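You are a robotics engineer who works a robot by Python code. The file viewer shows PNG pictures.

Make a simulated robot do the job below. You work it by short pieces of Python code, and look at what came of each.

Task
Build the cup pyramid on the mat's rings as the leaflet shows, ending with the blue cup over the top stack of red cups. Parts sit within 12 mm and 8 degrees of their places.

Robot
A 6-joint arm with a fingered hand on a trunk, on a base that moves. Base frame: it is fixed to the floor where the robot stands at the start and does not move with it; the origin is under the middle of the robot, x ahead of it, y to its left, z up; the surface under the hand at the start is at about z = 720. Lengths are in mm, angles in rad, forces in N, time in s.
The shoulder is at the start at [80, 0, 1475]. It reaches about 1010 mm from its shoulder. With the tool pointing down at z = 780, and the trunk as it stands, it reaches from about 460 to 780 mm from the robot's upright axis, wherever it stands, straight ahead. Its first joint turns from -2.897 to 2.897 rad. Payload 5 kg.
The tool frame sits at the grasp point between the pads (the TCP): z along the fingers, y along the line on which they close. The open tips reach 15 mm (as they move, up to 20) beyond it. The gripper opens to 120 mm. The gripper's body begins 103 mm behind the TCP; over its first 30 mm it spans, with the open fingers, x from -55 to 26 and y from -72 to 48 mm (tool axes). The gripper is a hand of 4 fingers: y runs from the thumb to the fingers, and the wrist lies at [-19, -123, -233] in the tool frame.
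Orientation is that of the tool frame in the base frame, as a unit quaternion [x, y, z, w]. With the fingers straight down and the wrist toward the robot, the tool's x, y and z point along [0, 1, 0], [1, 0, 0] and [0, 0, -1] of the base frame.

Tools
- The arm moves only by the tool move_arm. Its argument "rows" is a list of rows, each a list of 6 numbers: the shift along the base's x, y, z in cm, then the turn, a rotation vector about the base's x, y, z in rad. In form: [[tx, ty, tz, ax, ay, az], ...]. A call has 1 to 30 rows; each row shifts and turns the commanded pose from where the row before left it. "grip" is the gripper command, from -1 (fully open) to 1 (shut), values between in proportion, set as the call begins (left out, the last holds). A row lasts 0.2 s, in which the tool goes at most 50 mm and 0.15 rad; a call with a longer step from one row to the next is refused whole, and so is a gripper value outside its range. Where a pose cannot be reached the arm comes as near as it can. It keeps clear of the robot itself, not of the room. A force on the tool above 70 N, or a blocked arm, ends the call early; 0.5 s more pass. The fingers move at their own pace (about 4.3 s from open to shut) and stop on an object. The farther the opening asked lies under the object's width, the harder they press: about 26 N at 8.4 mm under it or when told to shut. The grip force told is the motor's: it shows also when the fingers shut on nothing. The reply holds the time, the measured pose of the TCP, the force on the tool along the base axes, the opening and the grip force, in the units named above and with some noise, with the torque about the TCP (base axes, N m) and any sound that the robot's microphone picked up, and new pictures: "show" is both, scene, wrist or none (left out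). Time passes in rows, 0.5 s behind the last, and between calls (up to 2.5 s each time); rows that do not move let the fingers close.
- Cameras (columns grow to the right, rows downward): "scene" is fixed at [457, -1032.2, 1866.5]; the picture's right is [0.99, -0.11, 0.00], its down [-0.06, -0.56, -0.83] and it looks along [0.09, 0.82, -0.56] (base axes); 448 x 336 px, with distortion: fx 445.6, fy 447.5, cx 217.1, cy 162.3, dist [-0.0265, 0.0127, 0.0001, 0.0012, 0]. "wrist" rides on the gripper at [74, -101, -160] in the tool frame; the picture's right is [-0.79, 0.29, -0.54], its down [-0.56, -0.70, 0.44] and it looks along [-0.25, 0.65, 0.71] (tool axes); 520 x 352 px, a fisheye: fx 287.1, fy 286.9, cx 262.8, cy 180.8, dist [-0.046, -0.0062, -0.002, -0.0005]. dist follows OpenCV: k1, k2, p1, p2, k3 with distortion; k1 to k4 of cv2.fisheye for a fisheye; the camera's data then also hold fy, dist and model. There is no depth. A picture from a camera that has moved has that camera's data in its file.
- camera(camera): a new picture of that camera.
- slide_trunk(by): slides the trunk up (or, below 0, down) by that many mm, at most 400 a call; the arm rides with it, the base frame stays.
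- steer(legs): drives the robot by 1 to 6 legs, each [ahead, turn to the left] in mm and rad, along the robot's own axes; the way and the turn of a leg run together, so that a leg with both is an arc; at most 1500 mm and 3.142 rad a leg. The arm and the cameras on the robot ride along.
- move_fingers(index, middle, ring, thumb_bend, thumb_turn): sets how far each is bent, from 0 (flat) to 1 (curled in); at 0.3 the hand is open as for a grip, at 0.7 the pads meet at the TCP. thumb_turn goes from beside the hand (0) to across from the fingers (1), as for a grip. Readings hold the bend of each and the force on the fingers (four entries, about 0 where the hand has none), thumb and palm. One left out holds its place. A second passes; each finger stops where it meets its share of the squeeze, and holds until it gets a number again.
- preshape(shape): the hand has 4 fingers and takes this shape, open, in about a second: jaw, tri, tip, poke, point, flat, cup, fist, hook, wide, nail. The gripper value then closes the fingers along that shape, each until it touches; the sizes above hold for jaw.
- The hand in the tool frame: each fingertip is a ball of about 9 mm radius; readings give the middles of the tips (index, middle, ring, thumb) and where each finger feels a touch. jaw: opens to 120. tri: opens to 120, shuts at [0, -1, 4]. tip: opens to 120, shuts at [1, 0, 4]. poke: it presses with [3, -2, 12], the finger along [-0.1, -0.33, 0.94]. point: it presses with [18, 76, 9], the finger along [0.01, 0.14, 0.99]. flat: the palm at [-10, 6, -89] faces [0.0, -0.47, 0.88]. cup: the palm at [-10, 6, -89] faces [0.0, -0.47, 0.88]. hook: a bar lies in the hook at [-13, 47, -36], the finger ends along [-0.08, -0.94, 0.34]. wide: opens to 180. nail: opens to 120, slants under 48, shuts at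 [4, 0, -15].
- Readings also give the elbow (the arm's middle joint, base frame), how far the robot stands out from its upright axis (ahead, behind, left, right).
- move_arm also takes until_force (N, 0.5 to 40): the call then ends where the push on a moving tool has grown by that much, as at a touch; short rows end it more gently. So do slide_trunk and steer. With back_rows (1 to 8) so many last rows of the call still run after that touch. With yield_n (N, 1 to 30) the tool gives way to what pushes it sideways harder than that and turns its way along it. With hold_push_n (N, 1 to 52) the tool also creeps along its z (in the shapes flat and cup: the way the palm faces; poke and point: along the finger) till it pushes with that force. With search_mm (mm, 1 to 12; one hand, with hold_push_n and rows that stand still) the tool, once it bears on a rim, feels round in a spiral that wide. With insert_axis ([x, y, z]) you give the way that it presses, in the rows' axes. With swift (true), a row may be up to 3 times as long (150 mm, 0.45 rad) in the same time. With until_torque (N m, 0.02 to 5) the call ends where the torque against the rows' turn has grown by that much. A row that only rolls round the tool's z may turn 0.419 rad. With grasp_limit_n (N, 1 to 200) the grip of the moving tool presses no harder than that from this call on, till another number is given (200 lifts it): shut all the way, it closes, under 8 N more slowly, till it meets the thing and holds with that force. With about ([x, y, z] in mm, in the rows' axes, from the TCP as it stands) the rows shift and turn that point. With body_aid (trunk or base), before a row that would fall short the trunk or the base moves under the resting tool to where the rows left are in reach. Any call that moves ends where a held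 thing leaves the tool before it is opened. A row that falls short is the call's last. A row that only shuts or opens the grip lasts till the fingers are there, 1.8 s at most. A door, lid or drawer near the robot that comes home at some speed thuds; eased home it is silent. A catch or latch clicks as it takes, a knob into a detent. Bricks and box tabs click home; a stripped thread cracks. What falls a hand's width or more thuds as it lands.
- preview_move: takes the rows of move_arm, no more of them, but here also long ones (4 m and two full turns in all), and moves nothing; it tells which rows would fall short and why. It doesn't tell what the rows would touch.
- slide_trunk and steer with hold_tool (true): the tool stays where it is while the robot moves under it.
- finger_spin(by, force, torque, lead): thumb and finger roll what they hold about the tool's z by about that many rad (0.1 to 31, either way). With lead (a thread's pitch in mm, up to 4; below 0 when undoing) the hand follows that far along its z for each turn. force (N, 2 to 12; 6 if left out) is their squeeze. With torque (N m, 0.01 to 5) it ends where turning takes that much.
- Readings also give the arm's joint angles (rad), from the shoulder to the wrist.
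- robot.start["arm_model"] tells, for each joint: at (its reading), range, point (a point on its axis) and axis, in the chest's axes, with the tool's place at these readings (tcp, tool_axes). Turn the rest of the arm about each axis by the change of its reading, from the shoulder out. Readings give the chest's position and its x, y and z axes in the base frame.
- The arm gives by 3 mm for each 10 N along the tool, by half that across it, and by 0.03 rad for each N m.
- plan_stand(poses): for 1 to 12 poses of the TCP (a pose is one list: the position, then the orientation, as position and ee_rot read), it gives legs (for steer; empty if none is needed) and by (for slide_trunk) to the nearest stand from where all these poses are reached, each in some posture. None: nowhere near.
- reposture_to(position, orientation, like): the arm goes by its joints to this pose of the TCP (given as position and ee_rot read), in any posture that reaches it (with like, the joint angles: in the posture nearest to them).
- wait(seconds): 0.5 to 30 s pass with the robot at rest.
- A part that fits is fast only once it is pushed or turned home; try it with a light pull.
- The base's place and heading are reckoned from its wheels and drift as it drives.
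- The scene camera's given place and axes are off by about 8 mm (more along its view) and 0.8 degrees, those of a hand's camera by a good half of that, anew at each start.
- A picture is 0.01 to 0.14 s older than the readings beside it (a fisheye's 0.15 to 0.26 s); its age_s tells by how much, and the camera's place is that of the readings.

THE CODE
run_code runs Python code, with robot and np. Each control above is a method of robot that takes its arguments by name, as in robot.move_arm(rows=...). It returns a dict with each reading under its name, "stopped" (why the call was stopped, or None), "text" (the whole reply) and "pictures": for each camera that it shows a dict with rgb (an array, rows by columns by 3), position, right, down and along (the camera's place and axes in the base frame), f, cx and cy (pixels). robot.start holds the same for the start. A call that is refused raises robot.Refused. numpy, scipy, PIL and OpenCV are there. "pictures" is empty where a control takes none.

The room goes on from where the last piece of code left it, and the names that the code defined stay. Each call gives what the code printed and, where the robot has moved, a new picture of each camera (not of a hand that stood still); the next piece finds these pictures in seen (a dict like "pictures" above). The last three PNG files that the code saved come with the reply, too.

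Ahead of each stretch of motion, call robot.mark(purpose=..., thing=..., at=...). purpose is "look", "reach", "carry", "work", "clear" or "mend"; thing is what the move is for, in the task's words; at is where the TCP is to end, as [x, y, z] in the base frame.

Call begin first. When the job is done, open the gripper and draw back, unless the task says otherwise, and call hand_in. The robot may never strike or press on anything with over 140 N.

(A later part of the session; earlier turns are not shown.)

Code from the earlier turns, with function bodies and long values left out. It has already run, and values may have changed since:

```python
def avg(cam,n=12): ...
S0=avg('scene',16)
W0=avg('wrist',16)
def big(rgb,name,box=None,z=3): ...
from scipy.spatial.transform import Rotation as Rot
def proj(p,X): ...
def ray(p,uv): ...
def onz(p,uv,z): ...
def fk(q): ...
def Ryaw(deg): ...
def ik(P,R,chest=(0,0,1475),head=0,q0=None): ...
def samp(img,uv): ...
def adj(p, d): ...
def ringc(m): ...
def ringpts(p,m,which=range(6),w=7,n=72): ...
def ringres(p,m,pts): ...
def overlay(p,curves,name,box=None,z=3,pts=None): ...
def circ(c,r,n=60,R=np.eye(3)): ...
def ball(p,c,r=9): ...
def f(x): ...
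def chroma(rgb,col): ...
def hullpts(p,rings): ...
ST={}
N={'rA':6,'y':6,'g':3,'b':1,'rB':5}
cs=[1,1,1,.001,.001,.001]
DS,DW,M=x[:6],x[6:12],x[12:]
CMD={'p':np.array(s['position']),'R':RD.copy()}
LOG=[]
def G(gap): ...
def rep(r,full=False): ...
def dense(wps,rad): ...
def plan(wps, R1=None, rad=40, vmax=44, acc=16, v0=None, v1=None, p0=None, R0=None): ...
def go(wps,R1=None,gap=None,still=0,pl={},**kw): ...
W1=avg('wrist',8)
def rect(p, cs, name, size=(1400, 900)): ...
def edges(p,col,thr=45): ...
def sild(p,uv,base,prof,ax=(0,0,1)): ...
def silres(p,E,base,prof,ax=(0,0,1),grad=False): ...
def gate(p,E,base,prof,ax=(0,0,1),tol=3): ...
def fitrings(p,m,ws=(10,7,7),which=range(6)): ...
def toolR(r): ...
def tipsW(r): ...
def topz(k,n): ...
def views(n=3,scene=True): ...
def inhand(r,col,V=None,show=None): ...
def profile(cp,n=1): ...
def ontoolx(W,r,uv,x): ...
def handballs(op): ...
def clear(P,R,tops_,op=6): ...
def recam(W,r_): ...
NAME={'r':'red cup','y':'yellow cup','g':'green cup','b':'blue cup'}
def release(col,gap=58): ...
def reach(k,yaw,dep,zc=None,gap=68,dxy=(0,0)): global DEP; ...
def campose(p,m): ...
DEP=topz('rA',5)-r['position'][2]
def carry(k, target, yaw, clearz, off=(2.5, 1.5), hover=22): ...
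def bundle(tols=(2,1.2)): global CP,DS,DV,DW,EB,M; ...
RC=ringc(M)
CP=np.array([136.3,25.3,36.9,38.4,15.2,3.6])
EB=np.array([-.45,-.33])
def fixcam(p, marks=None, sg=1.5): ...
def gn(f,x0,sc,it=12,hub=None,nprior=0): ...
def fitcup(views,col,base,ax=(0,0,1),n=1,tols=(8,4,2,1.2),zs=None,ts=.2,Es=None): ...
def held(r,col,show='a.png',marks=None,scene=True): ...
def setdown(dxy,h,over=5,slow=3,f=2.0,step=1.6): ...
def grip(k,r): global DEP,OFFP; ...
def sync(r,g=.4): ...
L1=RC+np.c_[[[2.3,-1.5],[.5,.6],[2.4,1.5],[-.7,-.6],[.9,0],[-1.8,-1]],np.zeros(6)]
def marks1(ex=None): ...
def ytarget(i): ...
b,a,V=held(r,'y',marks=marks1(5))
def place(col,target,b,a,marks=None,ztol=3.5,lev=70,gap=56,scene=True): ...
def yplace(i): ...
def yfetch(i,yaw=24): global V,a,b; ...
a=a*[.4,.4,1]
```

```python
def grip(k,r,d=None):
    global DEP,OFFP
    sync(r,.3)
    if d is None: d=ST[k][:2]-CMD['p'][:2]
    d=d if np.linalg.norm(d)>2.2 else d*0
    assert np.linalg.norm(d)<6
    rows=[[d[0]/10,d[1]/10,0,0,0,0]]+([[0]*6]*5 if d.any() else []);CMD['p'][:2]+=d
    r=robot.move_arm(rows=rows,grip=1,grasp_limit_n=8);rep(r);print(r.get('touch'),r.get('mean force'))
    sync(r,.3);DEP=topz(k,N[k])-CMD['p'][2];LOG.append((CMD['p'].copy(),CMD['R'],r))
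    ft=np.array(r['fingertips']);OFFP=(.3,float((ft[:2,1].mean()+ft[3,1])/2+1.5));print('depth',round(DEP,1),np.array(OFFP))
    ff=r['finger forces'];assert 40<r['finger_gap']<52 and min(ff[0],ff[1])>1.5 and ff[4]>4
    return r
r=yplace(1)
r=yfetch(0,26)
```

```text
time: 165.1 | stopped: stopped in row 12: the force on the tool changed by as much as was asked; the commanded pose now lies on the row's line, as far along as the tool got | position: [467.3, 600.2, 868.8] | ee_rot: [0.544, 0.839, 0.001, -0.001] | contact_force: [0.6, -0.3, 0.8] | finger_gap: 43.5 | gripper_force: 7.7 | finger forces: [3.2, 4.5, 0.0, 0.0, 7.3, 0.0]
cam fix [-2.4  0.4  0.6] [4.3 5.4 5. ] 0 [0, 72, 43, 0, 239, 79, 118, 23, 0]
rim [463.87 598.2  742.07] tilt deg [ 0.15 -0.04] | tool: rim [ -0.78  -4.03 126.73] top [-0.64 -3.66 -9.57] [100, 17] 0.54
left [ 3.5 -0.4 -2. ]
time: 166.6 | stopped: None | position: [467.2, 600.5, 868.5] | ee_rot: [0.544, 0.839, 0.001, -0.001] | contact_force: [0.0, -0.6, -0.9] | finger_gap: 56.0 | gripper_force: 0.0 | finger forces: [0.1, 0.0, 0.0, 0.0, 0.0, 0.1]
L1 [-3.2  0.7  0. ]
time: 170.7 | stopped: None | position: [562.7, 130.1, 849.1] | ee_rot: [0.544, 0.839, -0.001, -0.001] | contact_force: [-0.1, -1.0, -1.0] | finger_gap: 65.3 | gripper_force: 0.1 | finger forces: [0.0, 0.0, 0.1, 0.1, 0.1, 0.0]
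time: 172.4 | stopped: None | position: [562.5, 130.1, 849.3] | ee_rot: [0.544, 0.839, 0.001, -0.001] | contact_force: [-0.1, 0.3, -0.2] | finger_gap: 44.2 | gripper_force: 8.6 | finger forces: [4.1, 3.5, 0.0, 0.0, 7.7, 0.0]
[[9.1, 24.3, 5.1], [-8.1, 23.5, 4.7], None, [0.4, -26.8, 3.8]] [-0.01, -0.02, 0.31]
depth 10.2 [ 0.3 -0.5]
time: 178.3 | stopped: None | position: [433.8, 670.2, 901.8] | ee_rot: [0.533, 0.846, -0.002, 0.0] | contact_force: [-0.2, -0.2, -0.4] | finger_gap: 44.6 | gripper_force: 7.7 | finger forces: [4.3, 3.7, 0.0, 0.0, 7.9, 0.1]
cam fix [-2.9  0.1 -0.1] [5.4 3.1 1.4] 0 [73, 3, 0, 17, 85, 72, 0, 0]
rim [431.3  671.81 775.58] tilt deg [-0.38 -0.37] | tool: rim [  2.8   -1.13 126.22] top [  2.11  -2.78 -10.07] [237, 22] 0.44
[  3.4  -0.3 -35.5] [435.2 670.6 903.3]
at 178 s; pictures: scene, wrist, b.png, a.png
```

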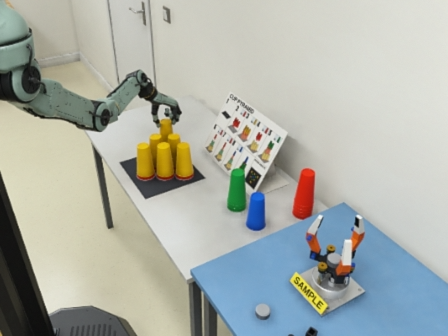

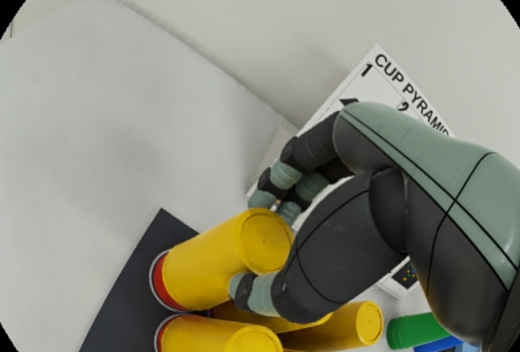

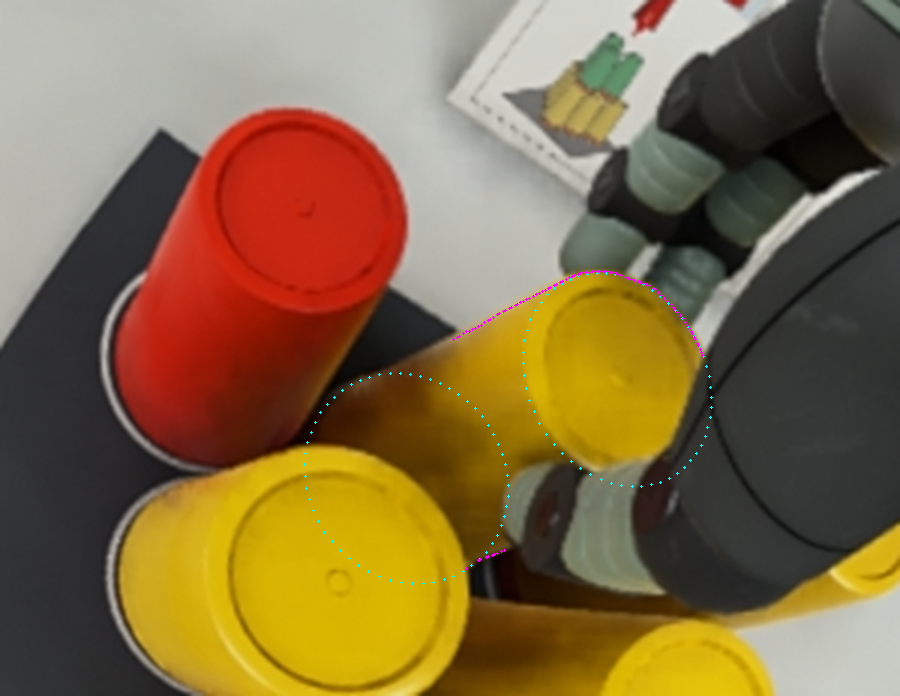

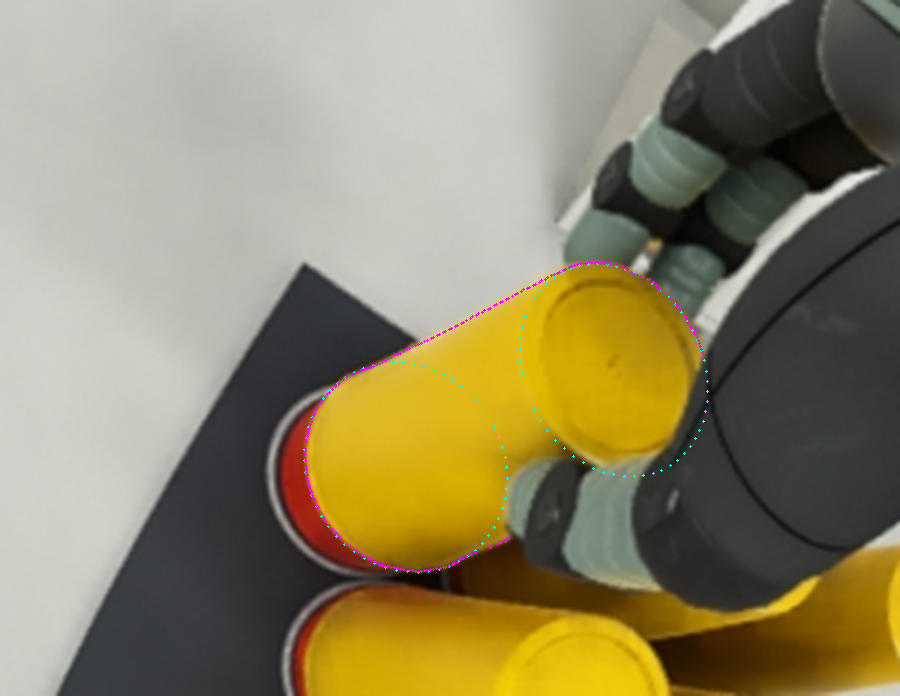

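```python
L1[1,:2]=RC[1,:2]+[-1.5,1];b=b+[2,0,0]
r=yplace(0)
Sx=adj(S0,DS)
bp=np.array([[150,943],[185,925],[275,918],[360,952],[408,1003]])/3
for z in (100,150,200,250,300): print(z,onz(Sx,bp,z)[:,:2].round().tolist())
print('table corner',onz(Sx,np.array([[562,838],[243,368]])/3,723))
print('blue corner',[onz(Sx,np.array([[573,808],[1031,607]])/3,z) for z in (740,760,780)])
print('leg top',onz(Sx,np.array([[570,850],[600,860]])/3,700))
def tri(obs):
    A=np.zeros((3,3));bb=np.zeros(3)
    for p,uv in obs:
        d=ray(p,uv)[0];Q=np.eye(3)-np.outer(d,d);A+=Q;bb+=Q@p['position']
    return np.linalg.solve(A,bb)
print('leaflet top right',tri([(Sx,[287.5,131.7]),(adj(W1,DW),[353,71])]),'top left',tri([(Sx,[230,91]),(adj(W0,DW),[255.5,29])]))
```

```text
time: 181.2 | stopped: stopped in row 12: the force on the tool changed by as much as was asked; the commanded pose now lies on the row's line, as far along as the tool got | position: [437.9, 669.6, 867.0] | ee_rot: [0.533, 0.846, -0.002, 0.0] | contact_force: [0.4, 0.2, 1.0] | finger_gap: 44.6 | gripper_force: 8.3 | finger forces: [4.2, 3.9, 0.0, 0.0, 8.3, 0.0]
cam fix [-3.3  0.6 -0.1] [6.8 1.2 4.2] 0 [60, 7, 0, 20, 107, 85, 0, 0]
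rim [434.37 671.23 740.87] tilt deg [ 0.15 -0.48] | tool: rim [  3.26  -2.05 126.13] top [  1.79  -2.69 -10.16] [237, 15] 0.55
left [ 0.3  0.3 -0.8]
time: 182.7 | stopped: None | position: [438.0, 669.7, 866.6] | ee_rot: [0.533, 0.846, -0.002, -0.001] | contact_force: [-1.0, 0.0, -0.1] | finger_gap: 56.1 | gripper_force: 0.1 | finger forces: [0.0, 0.1, 0.0, 0.0, 0.1, 0.1]
L1 [ 0.8 -1.   0. ]
100 [[-157.0, 338.0], [-109.0, 366.0], [31.0, 366.0], [170.0, 288.0], [247.0, 190.0]]
150 [[-140.0, 299.0], [-92.0, 327.0], [44.0, 326.0], [178.0, 251.0], [253.0, 156.0]]
200 [[-122.0, 260.0], [-76.0, 287.0], [56.0, 286.0], [186.0, 213.0], [259.0, 121.0]]
250 [[-105.0, 221.0], [-60.0, 247.0], [68.0, 246.0], [195.0, 175.0], [265.0, 86.0]]
300 [[-87.0, 182.0], [-44.0, 207.0], [80.0, 207.0], [203.0, 138.0], [271.0, 51.0]]
table corner [[ 482.9  -55.1  723. ]
 [  -3.9 1025.8  723. ]]
blue corner [array([[ 497. ,  -29.1,  740. ],
       [1117. ,  249.9,  740. ]]), array([[ 496.4,  -47. ,  760. ],
       [1105.3,  227. ,  760. ]]), array([[ 495.8,  -64.9,  780. ],
       [1093.7,  204.2,  780. ]])]
leg top [[491.  -53.1 700. ]
 [522.8 -70.3 700. ]]
leaflet top right [901.2 393.7 988.4] top left [731.  775.6 985.1]
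at 183 s; pictures: scene, wrist, b.png
```

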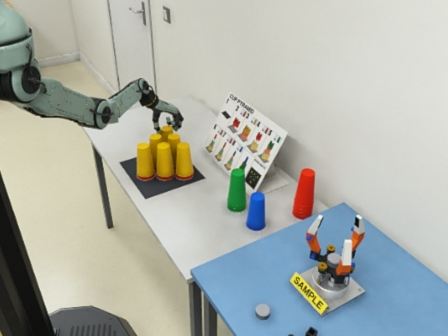

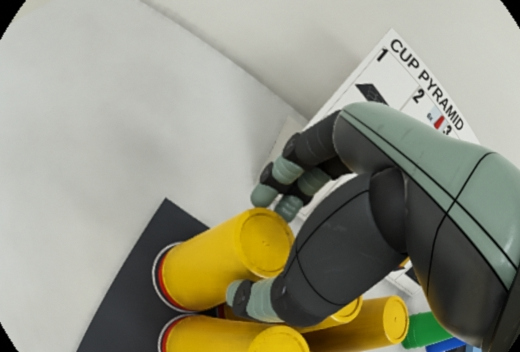

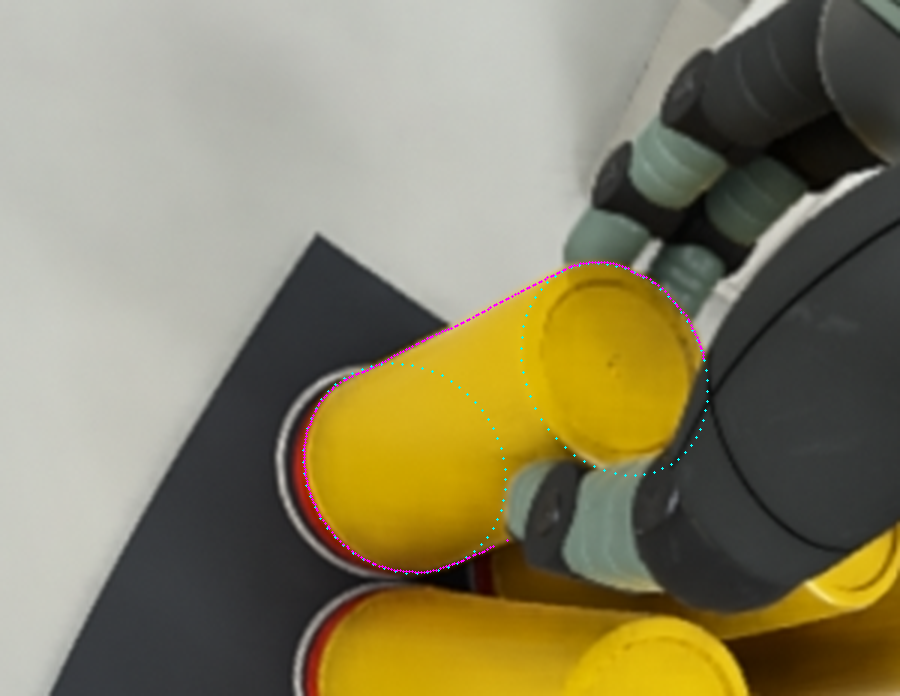

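```python
L2=np.array([RC[[3,4,5]].mean(0),RC[[1,2,4]].mean(0),RC[[0,1,3]].mean(0)]);L2[:,2]=877;print(L2)
CEN=RC.mean(0)
def Hrange(P,yaw,xy,head=0):
    ok=[];q=None
    for H in range(1250,1562,10):
        q_,e,_=ik(P,Ryaw(yaw),(xy[0],xy[1],H),head,q0=np.array([-.6,.6,0,1.3,0,-1.4,0]))
        if e<.5 and q_[3]>.45 and q_[5]>-1.97: ok.append(H)
    return (ok[0],ok[-1]) if ok else None
for d in (110,135):
    print('d',d)
    for nm,P,y in [('rB5',[941.5,225.6,908],17),('rB3',[941.5,225.6,878],17),('rB2',[941.5,225.6,863],17),('rB1',[941.5,225.6,848],17),('L2a hi',[*L2[0,:2],1180],24),('L2a lo',[*L2[0,:2],1000],24),('L2b hi',[*L2[1,:2],1180],24),('L2c hi',[*L2[2,:2],1195],24),('g1',[695,295,848],24),('g hi',[695,295,1120],24),('b',[751,184,848],18),
                   ('top1',[*CEN[:2],1190],68),('top2',[*CEN[:2],1310],68),('top3',[*CEN[:2],1325],68),('mid',[520,470,1310],55)]:
        print('  ',nm,Hrange(P,y,(1.2+d,.5)))
```

```text
[[380.8 558.8 877. ]
 [462.3 550.5 877. ]
 [428.7 625.2 877. ]]
d 110
   rB5 (1250, 1480)
   rB3 (1250, 1450)
   rB2 (1250, 1440)
   rB1 (1250, 1420)
   L2a hi (1510, 1560)
   L2a lo (1330, 1560)
   L2b hi (1470, 1560)
   L2c hi (1440, 1560)
   g1 (1250, 1560)
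   g hi (1400, 1560)
   b (1250, 1560)
   top1 (1440, 1560)
   top2 (1560, 1560)
   top3 None
   mid None
d 135
   rB5 (1250, 1520)
   rB3 (1250, 1490)
   rB2 (1250, 1480)
   rB1 (1250, 1460)
   L2a hi (1520, 1560)
   L2a lo (1340, 1560)
   L2b hi (1490, 1560)
   L2c hi (1450, 1560)
   g1 (1250, 1560)
   g hi (1420, 1560)
   b (1250, 1560)
   top1 (1440, 1560)
   top2 (1560, 1560)
   top3 None
   mid None
at 183 s; pictures: none, as the robot has not moved
```

```python
def ok(P,yaw,xy,head,H):
    q_,e,_=ik(P,Ryaw(yaw),(xy[0],xy[1],H),head,q0=np.array([-.6+head,.6,0,1.3,0,-1.4,0]))
    return e<.5 and q_[3]>.45 and q_[5]>-1.97
def bis(P,yaw,xy,head,lo_ok):
    lo,hi=1250,1600
    for i in range(6):
        m_=(lo+hi)/2
        if ok(P,yaw,xy,head,m_)==lo_ok: lo=m_
        else: hi=m_
    return round(lo if lo_ok else hi)
for Lg,th in ((130,-.2),(135,-.35),(140,-.5),(145,-.7)):
    xy=(1.2+Lg*np.sin(th)/th,.5+Lg*(1-np.cos(th))/th);print(Lg,th,np.array(xy))
    print('   max H',[(nm,bis(P,y,xy,th,True)) for nm,P,y in [('rB3',[941.5,225.6,878],21),('rB2',[941.5,225.6,863],21),('rB1',[941.5,225.6,848],21),('b',[751,184,848],22),('L2c lo',[*L2[2,:2],1000],30)]])
    print('   min H',[(nm,bis(P,y,xy,th,False)) for nm,P,y in [('L2a',[*L2[0,:2],1170],24),('L2a84',[*L2[0,:2],1170],84),('L2b',[*L2[1,:2],1170],30),('L2c',[*L2[2,:2],1185],30),('top1',[*CEN[:2],1190],68),('top2',[*CEN[:2],1310],68),('top3',[*CEN[:2],1325],68),('mid',[540,500,1310],55)]])
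```

```text
130 -0.2 [130.3 -12.5]
   max H [('rB3', 1469), ('rB2', 1452), ('rB1', 1436), ('b', 1595), ('L2c lo', 1595)]
   min H [('L2a', 1485), ('L2a84', 1425), ('L2b', 1436), ('L2c', 1381), ('top1', 1409), ('top2', 1529), ('top3', 1545), ('mid', 1551)]
135 -0.35 [133.5 -22.9]
   max H [('rB3', 1452), ('rB2', 1436), ('rB1', 1425), ('b', 1595), ('L2c lo', 1595)]
   min H [('L2a', 1463), ('L2a84', 1398), ('L2b', 1414), ('L2c', 1343), ('top1', 1381), ('top2', 1502), ('top3', 1518), ('mid', 1534)]
140 -0.5 [135.4 -33.8]
   max H [('rB3', 1430), ('rB2', 1420), ('rB1', 1403), ('b', 1595), ('L2c lo', 1595)]
   min H [('L2a', 1441), ('L2a84', 1370), ('L2b', 1387), ('L2c', 1283), ('top1', 1348), ('top2', 1469), ('top3', 1485), ('mid', 1507)]
145 -0.7 [134.6 -48.2]
   max H [('rB3', 1392), ('rB2', 1376), ('rB1', 1359), ('b', 1595), ('L2c lo', 1573)]
   min H [('L2a', 1398), ('L2a84', 1327), ('L2b', 1338), ('L2c', 1255), ('top1', 1283), ('top2', 1403), ('top3', 1414), ('mid', 1458)]
at 183 s; pictures: none, as the robot has not moved
```

```python
print('table back',onz(Sx,[[190,95],[330,208]],723)[:,:2]@[.911,.413])
robot.mark(purpose='reach',thing='red cup',at=[941.5,225.6,908])
p0=CMD['p']
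r=go([p0+[0,0,90],[576,437,990]],Ryaw(36.5),gap=70,pl=dict(rad=[(50,90)]));rpre=r
r=robot.steer(legs=[[130,-.27]]);rep(r,True)
```

```text
table back [1055.1 1066.5]
time: 185.6 | stopped: None | position: [575.7, 435.3, 989.8] | ee_rot: [0.45, 0.893, 0.001, 0.0] | contact_force: [-0.1, -0.4, 0.1] | finger_gap: 68.0 | gripper_force: 0.0 | finger forces: [0.0, 0.1, 0.1, 0.0, 0.0, 0.1]
time: 187.6
position: [802.8, 248.2, 989.6]
ee_rot: [0.569, 0.822, 0.0, 0.002]
contact_force: [-0.4, -0.5, -0.5]
moment: [-0.01, -0.04, -0.01]
finger_gap: 68.0
gripper_force: 0.0
shape: tri
bend: [0.47, 0.47, 0.95, 0.48, 1.0]
finger forces: [0.0, 0.1, 0.1, 0.1, 0.0, 0.0]
fingertips: [[11.1, 44.1, 4.8], [-10.9, 44.6, 5.9], [-33.2, -8.3, -66.0], [-0.1, -45.5, 3.5]]
joint angles: [-0.705, 0.485, 0.0, 1.618, -0.044, -1.457, 0.061]
elbow: [412.2, 55.6, 1080.4]
trunk travel left (down, up): [-705.0, 135.0]
robot x, y, heading: [131.4, -20.3, -0.274]
stands out: [656.0, 296.0, 497.0, 338.0]
chest position: [129.5, -16.7, 1425.5]
chest axes: [[0.963, -0.2693, 0.0009], [0.2693, 0.963, -0.0003], [-0.0008, 0.0005, 1.0]]
at 188 s; pictures: scene, wrist
```

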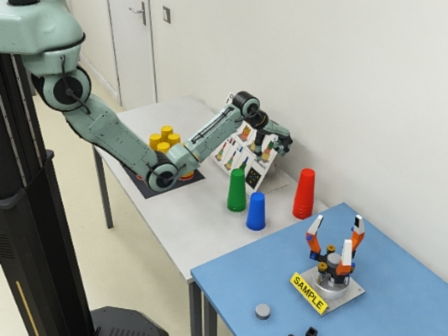

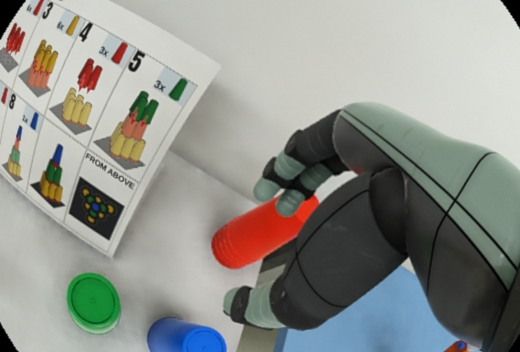

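```python
CMD['p']=np.array(r['position']);CMD['R']=toolR(r);rdrv=r
def fixcam(p,marks=None,sg=1.5,sy=.0015,sched=((8,3),(6,1.5)),sr=.0015):
    def cam(x):
        q=dict(p);Rr=Rot.from_rotvec(x[3:]).as_matrix();q['position']=p['position']+x[:3]
        for k in('right','down','along'): q[k]=Rr@p[k]
        return q
    marks=marks if marks is not None else [(k[0],ST[k],N[k]) for k in ST if N[k]>0]
    EE={c:edges(p,c) for c in set(m[0] for m in marks)};x=np.zeros(6)
    for w,tol in sched:
        q=cam(x);pts=ringpts(q,M,w=w)
        if len(pts): pts=pts[np.abs(ringres(q,M,pts))<tol*1.5]
        Es=[gate(q,EE[c],b,profile(CP,n),tol=tol) for c,b,n in marks]
        f=lambda x:np.concatenate(([ringres(cam(x),M,pts)/.35] if len(pts) else [])+[(silres(cam(x),E,b,profile(CP,n))-EB[1])/1.5 for (c,b,n),E in zip(marks,Es) if len(E)>20]+[x/[sg,sg,1.5,sr,sr,sy]])
        x,rr,sd=gn(f,x,cs,it=4,hub=.7,nprior=6)
    print('cam fix',x[:3],x[3:]*1000,len(pts),[len(E) for E in Es],round(rr.std(),2));fixcam.x=x;return cam(x)
V=views();Wf=fixcam(V[0][0],sg=8,sy=.015,sched=((8,14),(8,7),(8,3),(6,1.5)))
cur=[]
for k,b in ST.items():
    if N[k]: cur+= [circ(b+[0,0,1],CP[3]),circ(b+[0,0,1+CP[4]*(N[k]-1)],CP[3]),circ(b+[0,0,CP[0]-2+CP[4]*(N[k]-1)],CP[1]-.5)]
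overlay(Wf,cur,'a.png',(40,160,360,352),4)
overlay(V[1][0],cur+[ball(V[1][0],t) for t in tipsW(r)],'b.png',(215,110,335,240),8)
```

```text
cam fix [ 0.2 -0.1  0.4] [-0.1  0.7  0.4] 0 [106, 56, 182] 0.21
at 188 s; pictures: a.png, b.png
```

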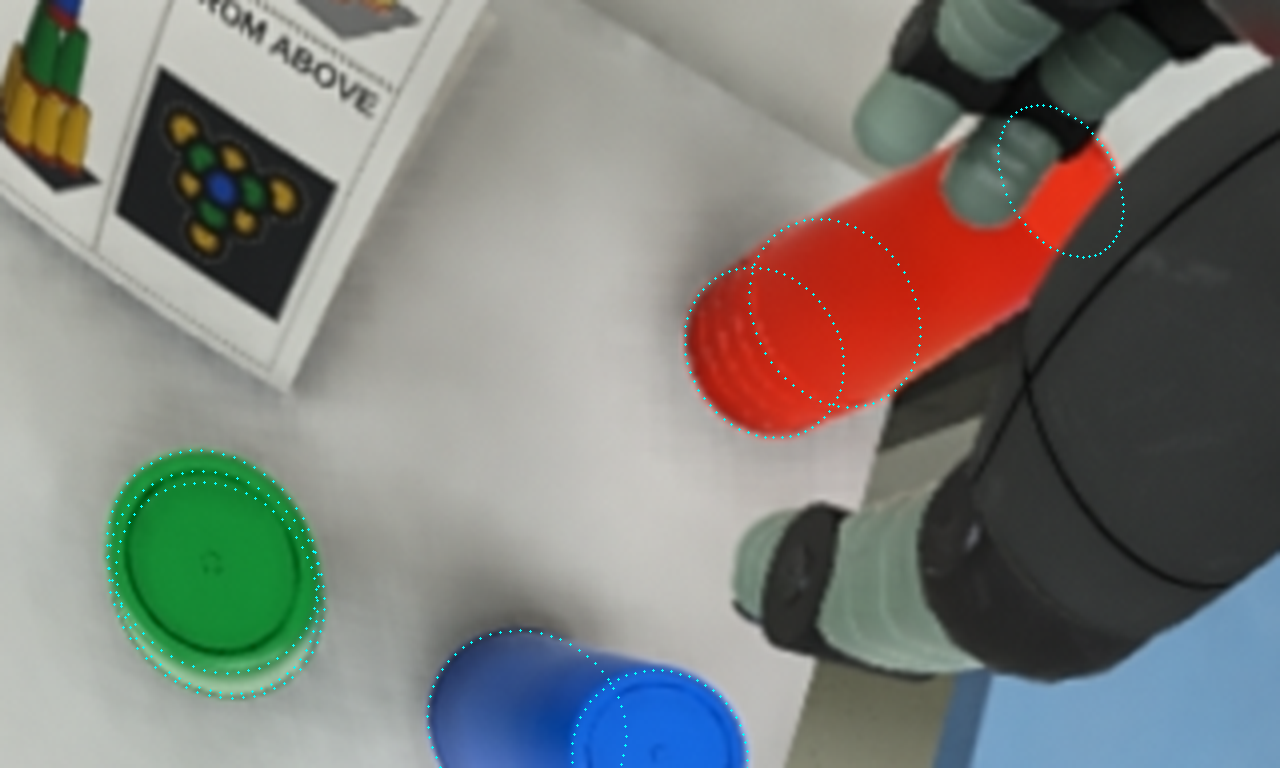

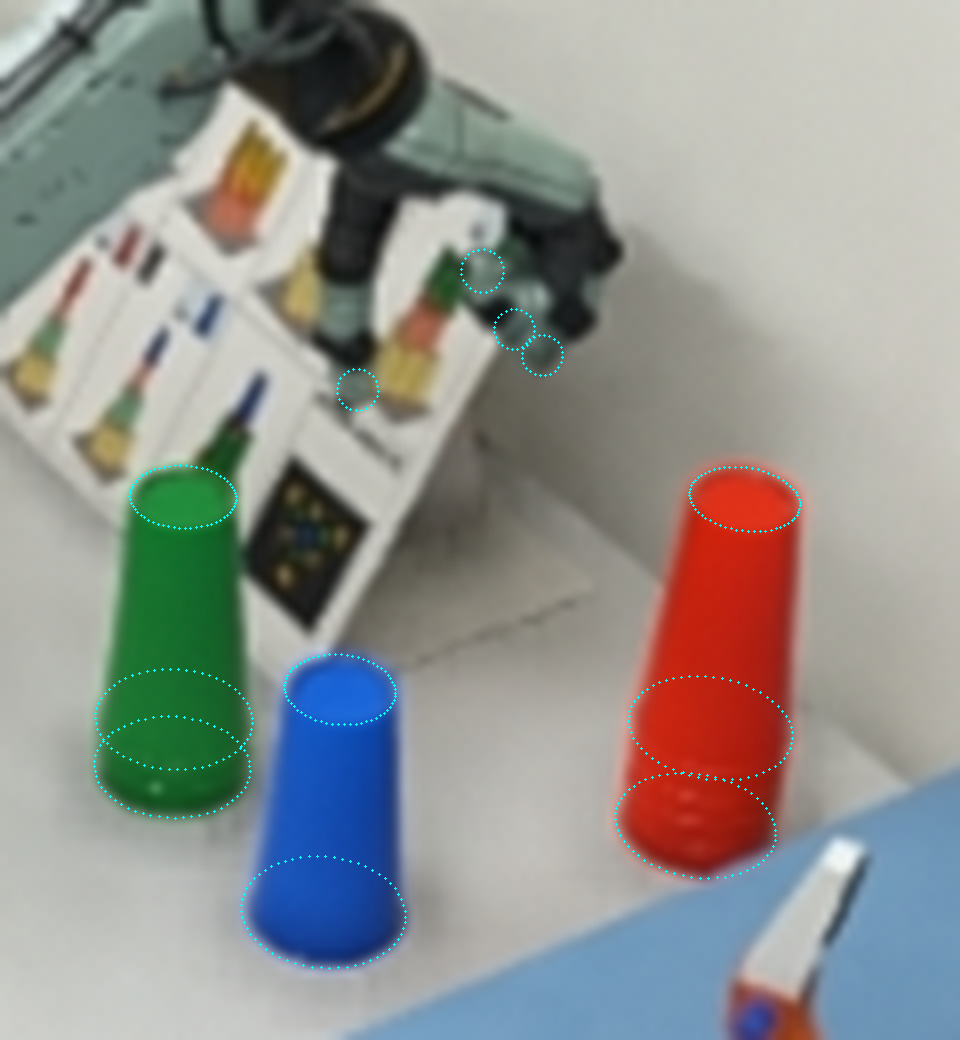

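```python
P=np.r_[ST['rB'][:2],topz('rB',5)-12]
robot.mark(purpose='reach',thing='red cup',at=P.tolist())
pl=dict(rad=[(80,42)],v1=(25,14))
rows,_,_=plan([P+[0,0,78],P],Ryaw(21),**pl);t=robot.preview_move(rows=rows.tolist())['text'];print(t);assert 'every row' in t
r=go([P+[0,0,78],P],Ryaw(21),pl=pl,still=1)
V=views();o=fitcup(V[:1],'r',ST['rB'],n=5,zs=3,ts=.001);print(o[0],ST['rB'],CMD['p'],r['joint angles'])
d=o[0][:2]-CMD['p'][:2];assert np.linalg.norm(d)<3.5
r=grip('rB',r)
```

```text
every row is in reach
fingertips at the last pose, as now bent (base frame): [[979.0, 251.0, 903.0], [987.0, 231.0, 903.0], [946.0, 191.0, 974.0], [900.0, 209.0, 904.0]]
time: 189.8 | stopped: None | position: [941.5, 225.5, 909.5] | ee_rot: [0.566, 0.825, -0.001, -0.001] | contact_force: [-0.4, 0.3, -0.2] | finger_gap: 68.1 | gripper_force: 0.0 | finger forces: [0.0, 0.0, 0.0, 0.1, 0.1, 0.0]
[942.4 223.9 719. ] [941.5 225.6 723.2] [941.5 225.6 908.3] [-0.583, 0.792, 0.0, 0.819, 0.045, -0.97, -0.073]
time: 191.5 | stopped: None | position: [941.6, 225.7, 909.7] | ee_rot: [0.566, 0.825, 0.0, -0.001] | contact_force: [0.9, -0.4, 0.1] | finger_gap: 46.8 | gripper_force: 8.1 | finger forces: [3.1, 3.9, 0.1, 0.1, 6.6, 0.0]
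[[7.8, 24.4, 5.4], [-8.8, 24.9, 5.0], None, [-0.7, -25.7, 3.9]] [0.24, -0.02, -0.01]
depth 11.3 [ 0.3 -0. ]
at 191 s; pictures: scene, wrist
```

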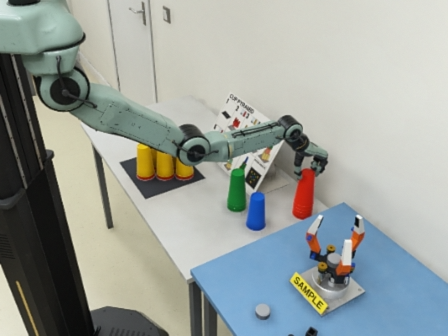

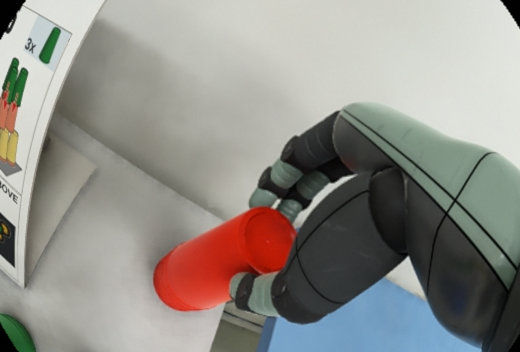

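```python
def go(wps,R1=None,gap=None,still=0,pl={},**kw):
    rows,p1,R1=plan(wps,R1,**pl)
    if len(rows)+still>30: rows,p1,R1=plan(wps,R1,**{**pl,'vmax':49.5,'acc':20})
    rows=rows.tolist()
    if len(rows)+still>30 and still>1: still=1
    rows+=[[0]*6]*still
    assert len(rows)<=30,len(rows)
    t=robot.preview_move(rows=rows)['text'];assert 'every row is in reach' in t,t
    if gap is not None: kw['grip']=G(gap)
    r=robot.move_arm(rows=rows,**kw)
    CMD['p'],CMD['R']=p1,R1
    if r['stopped']: CMD['p']=np.array(r['position'])
    LOG.append((CMD['p'].copy(),R1,r));rep(r);assert not r['stopped'];return r
def carry(k,target,yaw,clearz,off=(2.5,1.5),hover=22,z0=None,top=40):
    R=Ryaw(yaw);L=CP[0]-DEP;T=np.array(target)-R@np.r_[off,L];p0=CMD['p']
    robot.mark(purpose='carry',thing=NAME[k[0]],at=T.tolist())
    zs=(topz(k,N[k]-1)+4 if N[k]>1 else ST[k][2]+40)+L
    za=max(zs+35,(z0 or clearz)+L+20);zb=clearz+L+top
    r=go([np.r_[p0[:2],za],np.r_[T[:2],zb],T+[0,0,hover]],R,still=2,pl=dict(rad=[(za-zs,90),(90,top)],v0=(15,12),v1=(40,22)))
    N[k]-=1;return r
L2[:,2]=877.3
r=carry('rB',L2[0],70,895,off=(1,OFFP[1]-.5),hover=18);sync(r)
b,a,V=held(r,'r',marks=marks1());print(L2[0]-b,CMD['p'],r['joint angles'],r['elbow'])
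cur=[]
for c in L1: cur+=[circ(c+[0,0,CP[4]+CP[0]-1.5],CP[1]-.5)]
overlay(V[0][0],cur+[circ(L2[0],CP[3],30)],'b.png',(0,100,360,352),3.5)
overlay(V[1][0],cur,'c.png',(110,95,230,205),8)
```

```text
time: 196.9 | stopped: None | position: [381.8, 558.7, 1018.7] | ee_rot: [0.173, 0.985, -0.002, -0.001] | contact_force: [0.0, 0.1, -0.1] | finger_gap: 45.6 | gripper_force: 7.9 | finger forces: [3.1, 3.8, 0.0, 0.0, 6.9, 0.0]
cam fix [-2.2  1.5  0.2] [1.7 0.8 0.2] 0 [0, 0, 0, 31, 0, 96, 50, 54, 111] 0.34
rim [379.16 561.8  893.59] tilt deg [ 1.05 -1.32] | tool: rim [  3.38   2.55 125.1 ] top [  0.14  -0.12 -11.13] [238, 76] 0.43
[  1.7  -3.  -16.3] [ 381.9  558.9 1019.6] [-1.536, 0.436, 0.0, 1.798, -0.023, -1.592, 0.033] [270.6, 160.3, 1072.2]
at 197 s; pictures: scene, wrist, a.png, b.png, c.png
```

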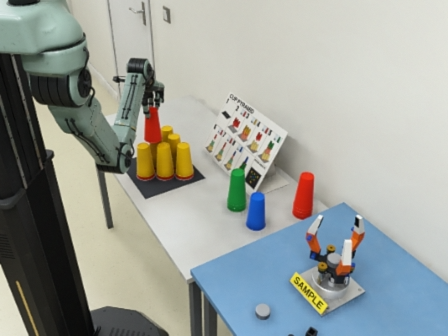

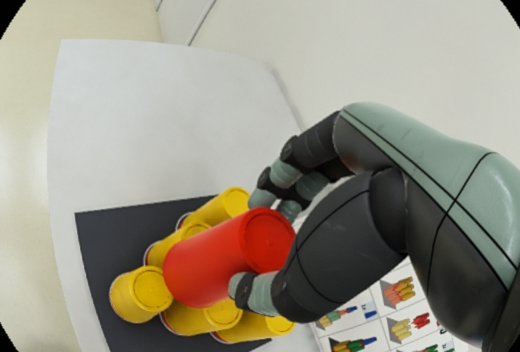

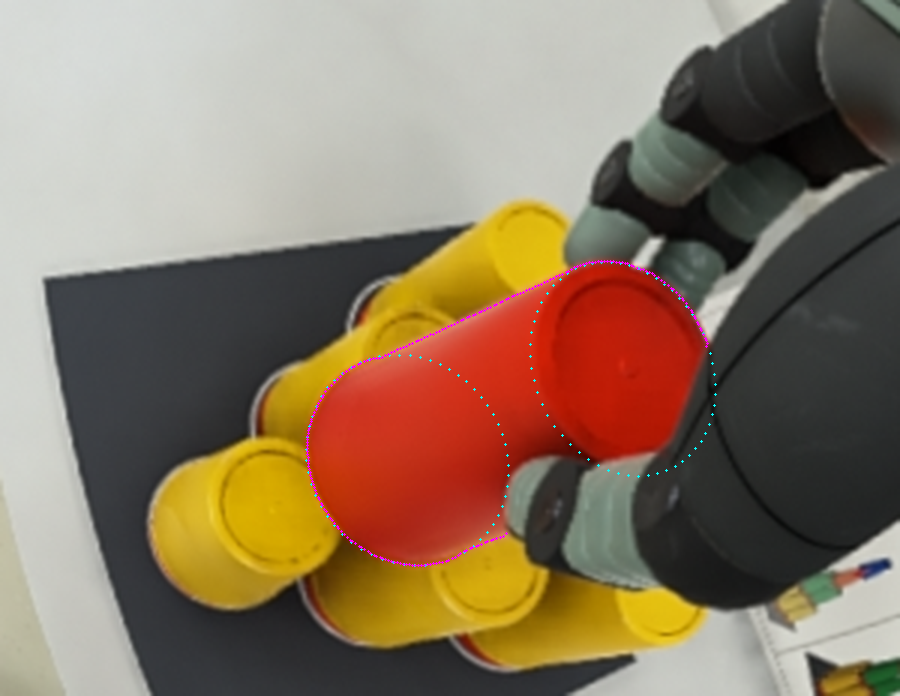

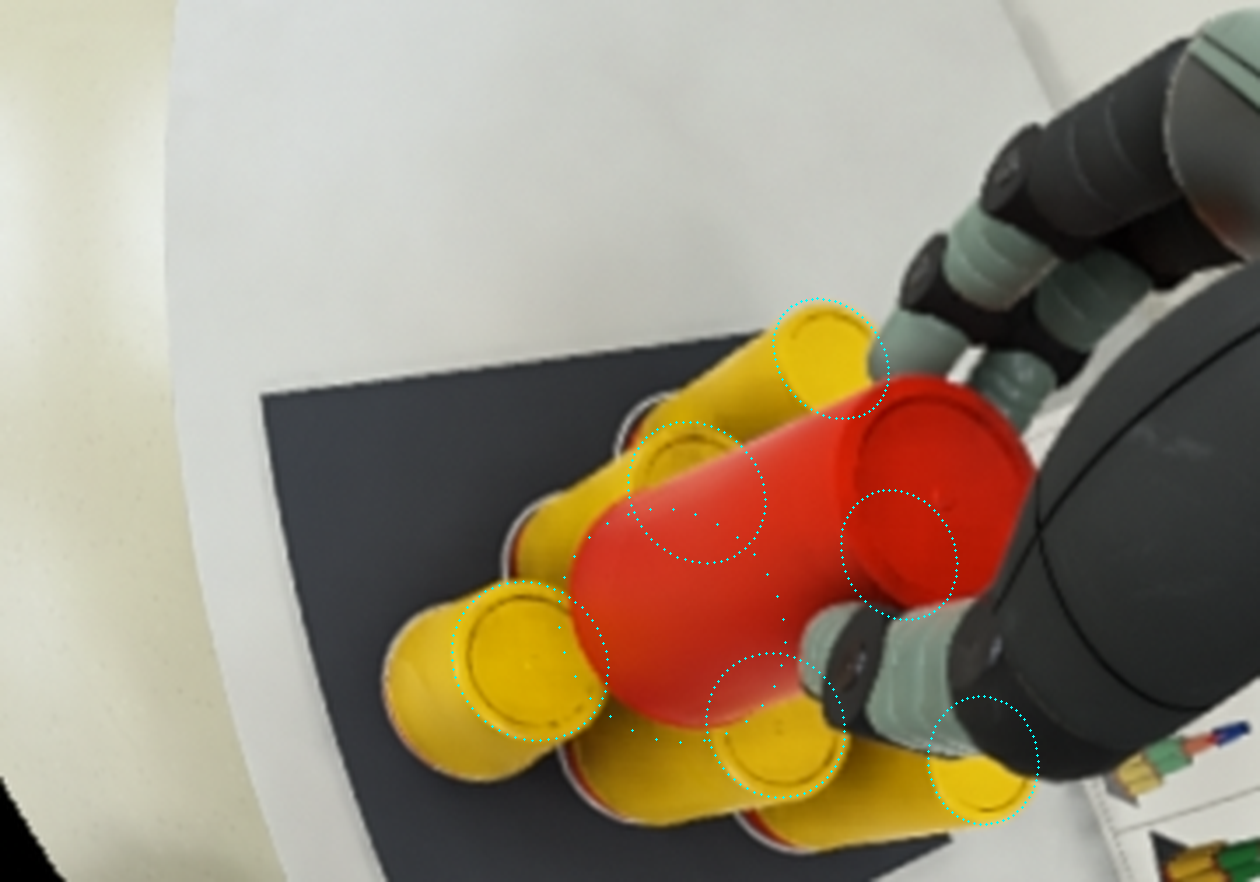

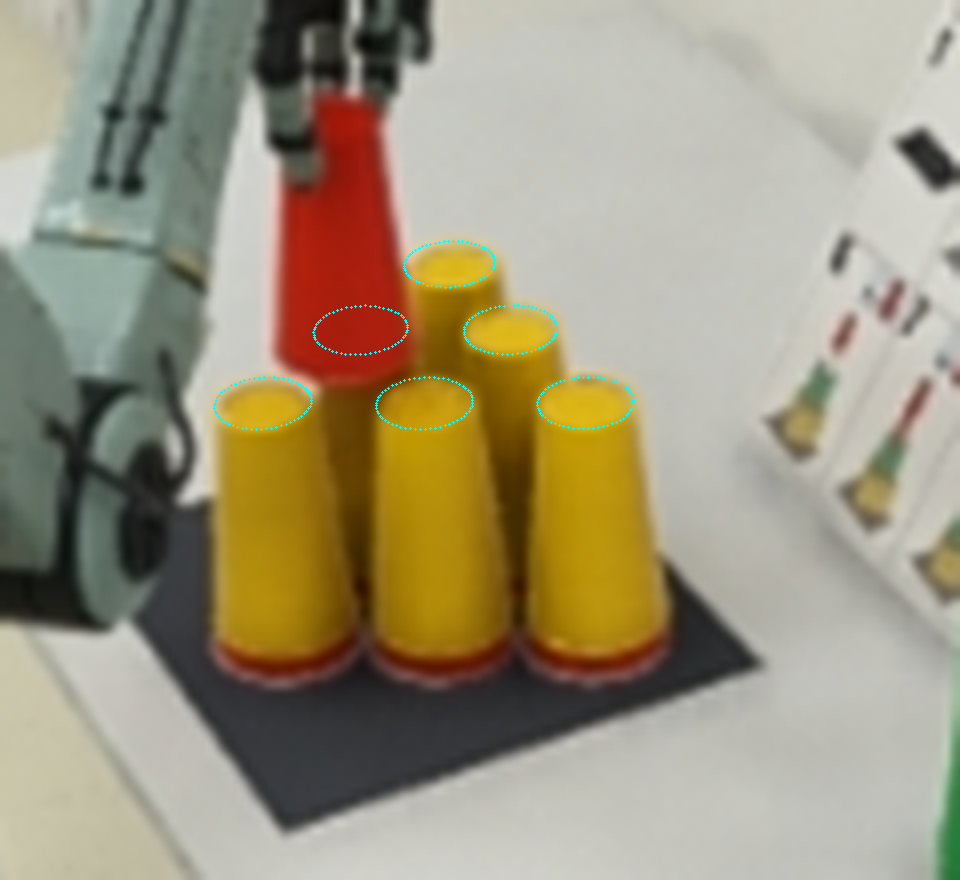

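```python
def setdown(dxy,h,over=5,slow=3,f=2.0,step=1.6,rv=np.zeros(3)):
    hf=max(h-slow,0);n=max(int(np.ceil(np.hypot(hf,np.linalg.norm(dxy))/4.8)),1)
    w=np.linspace(1,0.2,n);w/=w.sum()
    rows=[[dxy[0]*k/10,dxy[1]*k/10,-hf/n/10,*(rv*k)] for k in w]
    m_=int(np.ceil((slow+over)/step));rows+=[[0,0,-(slow+over)/m_/10,0,0,0]]*m_
    r=robot.move_arm(rows=rows,until_force=f)
    CMD['p']=CMD['p']+np.array(rows)[:,:3].sum(0)*10;CMD['R']=Rot.from_rotvec(rv).as_matrix()@CMD['R']
    if r['stopped']: CMD['p'][2]=r['position'][2]-.5
    LOG.append((CMD['p'].copy(),CMD['R'],r));rep(r);return r
def place(col,target,b,a,marks=None,ztol=3.5,lev=40,gap=57,level=True):
    rv=np.cross(a,[0,0,1])*.8 if level and np.hypot(*a[:2])>.014 else np.zeros(3)
    Rr=Rot.from_rotvec(rv).as_matrix();b2=CMD['p']+Rr@(b-CMD['p']);a2=Rr@a
    d=target-(b2+np.r_[a2[:2]*lev,0]);print('corr',d,np.degrees(rv));assert held.ok and np.linalg.norm(d[:2])<8
    r=setdown(d[:2],-d[2],rv=rv);b,a,V=held(r,col,show='b.png',marks=marks);d=target-b;print('left',d);place.b=b;place.r=r
    assert r['stopped'] and abs(d[2])<ztol and np.linalg.norm(d[:2])<4.5
    r=release(col,gap);sync(r);return r
NL2=[0,0,0];P2=L2.copy()
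def marks2(ex=None): return marks1()+[('r',P2[i],1) if NL2[i]==1 else ('g',P2[i]+[0,0,CP[4]],1) for i in range(3) if NL2[i] and i!=ex]
r=place('r',L2[0]+[-.7,-.3,0],b,a,marks2());P2[0]=place.b;NL2[0]=1
def reach(k,yaw,dep,zc=None,gap=68,dxy=(0,0),up=60):
    global DEP;DEP=dep
    P=np.r_[ST[k][:2]+dxy,topz(k,N[k])-dep];p0=CMD['p']
    robot.mark(purpose='reach',thing=NAME[k[0]],at=P.tolist())
    za=p0[2]+up+15;zb=max(P[2]+75,zc or 0)
    return go([np.r_[p0[:2],za],np.r_[P[:2],zb],P],Ryaw(yaw),gap=gap,pl=dict(rad=[(42,80),(80,zb-P[2]-33)],v1=(25,14)))
r=reach('rB',21,12,zc=990,gap=67)
r=grip('rB',r)
r=carry('rB',L2[1]+[1.5,-.5,0],50,895,off=(1.5,OFFP[1]),hover=18);sync(r)
b,a,V=held(r,'r',marks=marks2());print(L2[1]-b,CMD['p'],r['joint angles'],r['elbow'])
```

```text
corr [ -1.   -0.8 -16.2] [-1.1 -0.8  0. ]
time: 199.2 | stopped: stopped in row 8: the force on the tool changed by as much as was asked; the commanded pose now lies on the row's line, as far along as the tool got | position: [379.8, 557.8, 1000.7] | ee_rot: [0.174, 0.985, -0.008, 0.007] | contact_force: [0.5, 0.4, 0.8] | finger_gap: 45.9 | gripper_force: 7.9 | finger forces: [3.4, 3.7, 0.0, 0.0, 7.1, 0.0]
cam fix [-1.5  0.8  2.1] [ 2.2  0.3 -0.2] 0 [0, 0, 0, 51, 0, 88, 51, 57, 115] 0.38
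rim [379.76 558.06 875.5 ] tilt deg [-0.19 -0.19] | tool: rim [  2.2    1.9  125.17] top [  0.21  -0.51 -11.09] [236, 76] 0.4
left [0.4 0.5 1.8]
time: 200.7 | stopped: None | position: [380.9, 557.4, 1000.0] | ee_rot: [0.174, 0.985, -0.009, 0.007] | contact_force: [0.1, 0.2, 0.1] | finger_gap: 56.0 | gripper_force: 0.1 | finger forces: [0.1, 0.1, 0.0, 0.0, 0.0, 0.0]
time: 206.0 | stopped: None | position: [941.8, 226.4, 893.0] | ee_rot: [0.565, 0.825, 0.0, -0.003] | contact_force: [0.6, 0.5, -0.1] | finger_gap: 65.3 | gripper_force: 0.1 | finger forces: [0.0, 0.0, 0.0, 0.0, 0.1, 0.1]
time: 207.7 | stopped: None | position: [941.8, 226.3, 893.3] | ee_rot: [0.565, 0.825, 0.0, -0.002] | contact_force: [-0.5, 0.6, -0.2] | finger_gap: 44.5 | gripper_force: 8.0 | finger forces: [2.9, 4.5, 0.1, 0.0, 7.4, 0.0]
[[8.1, 24.0, 4.5], [-7.9, 24.3, 6.0], None, [-1.4, -25.9, 4.4]] [0.12, 0.01, 0.24]
depth 12.0 [0.3 0.4]
time: 212.6 | stopped: None | position: [463.0, 548.2, 1019.5] | ee_rot: [0.343, 0.939, 0.0, 0.001] | contact_force: [0.8, 0.3, 0.1] | finger_gap: 44.5 | gripper_force: 7.7 | finger forces: [3.1, 4.5, 0.0, 0.0, 7.3, 0.0]
cam fix [-2.6  3.  -1.9] [-4.8  0.4  0.1] 0 [0, 0, 74, 108, 45, 49, 54, 56, 103, 181] 0.43
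rim [461.31 550.96 894.34] tilt deg [ 0.12 -1.48] | tool: rim [  3.3    0.93 125.15] top [  0.56  -1.49 -11.1 ] [188, 68] 0.51
[  1.   -0.4 -17. ] [ 464.   548.5 1019.6] [-1.464, 0.475, 0.0, 1.737, -0.194, -1.59, 0.255] [287.6, 164.9, 1079.3]
at 213 s; pictures: scene, wrist, b.png, a.png
```

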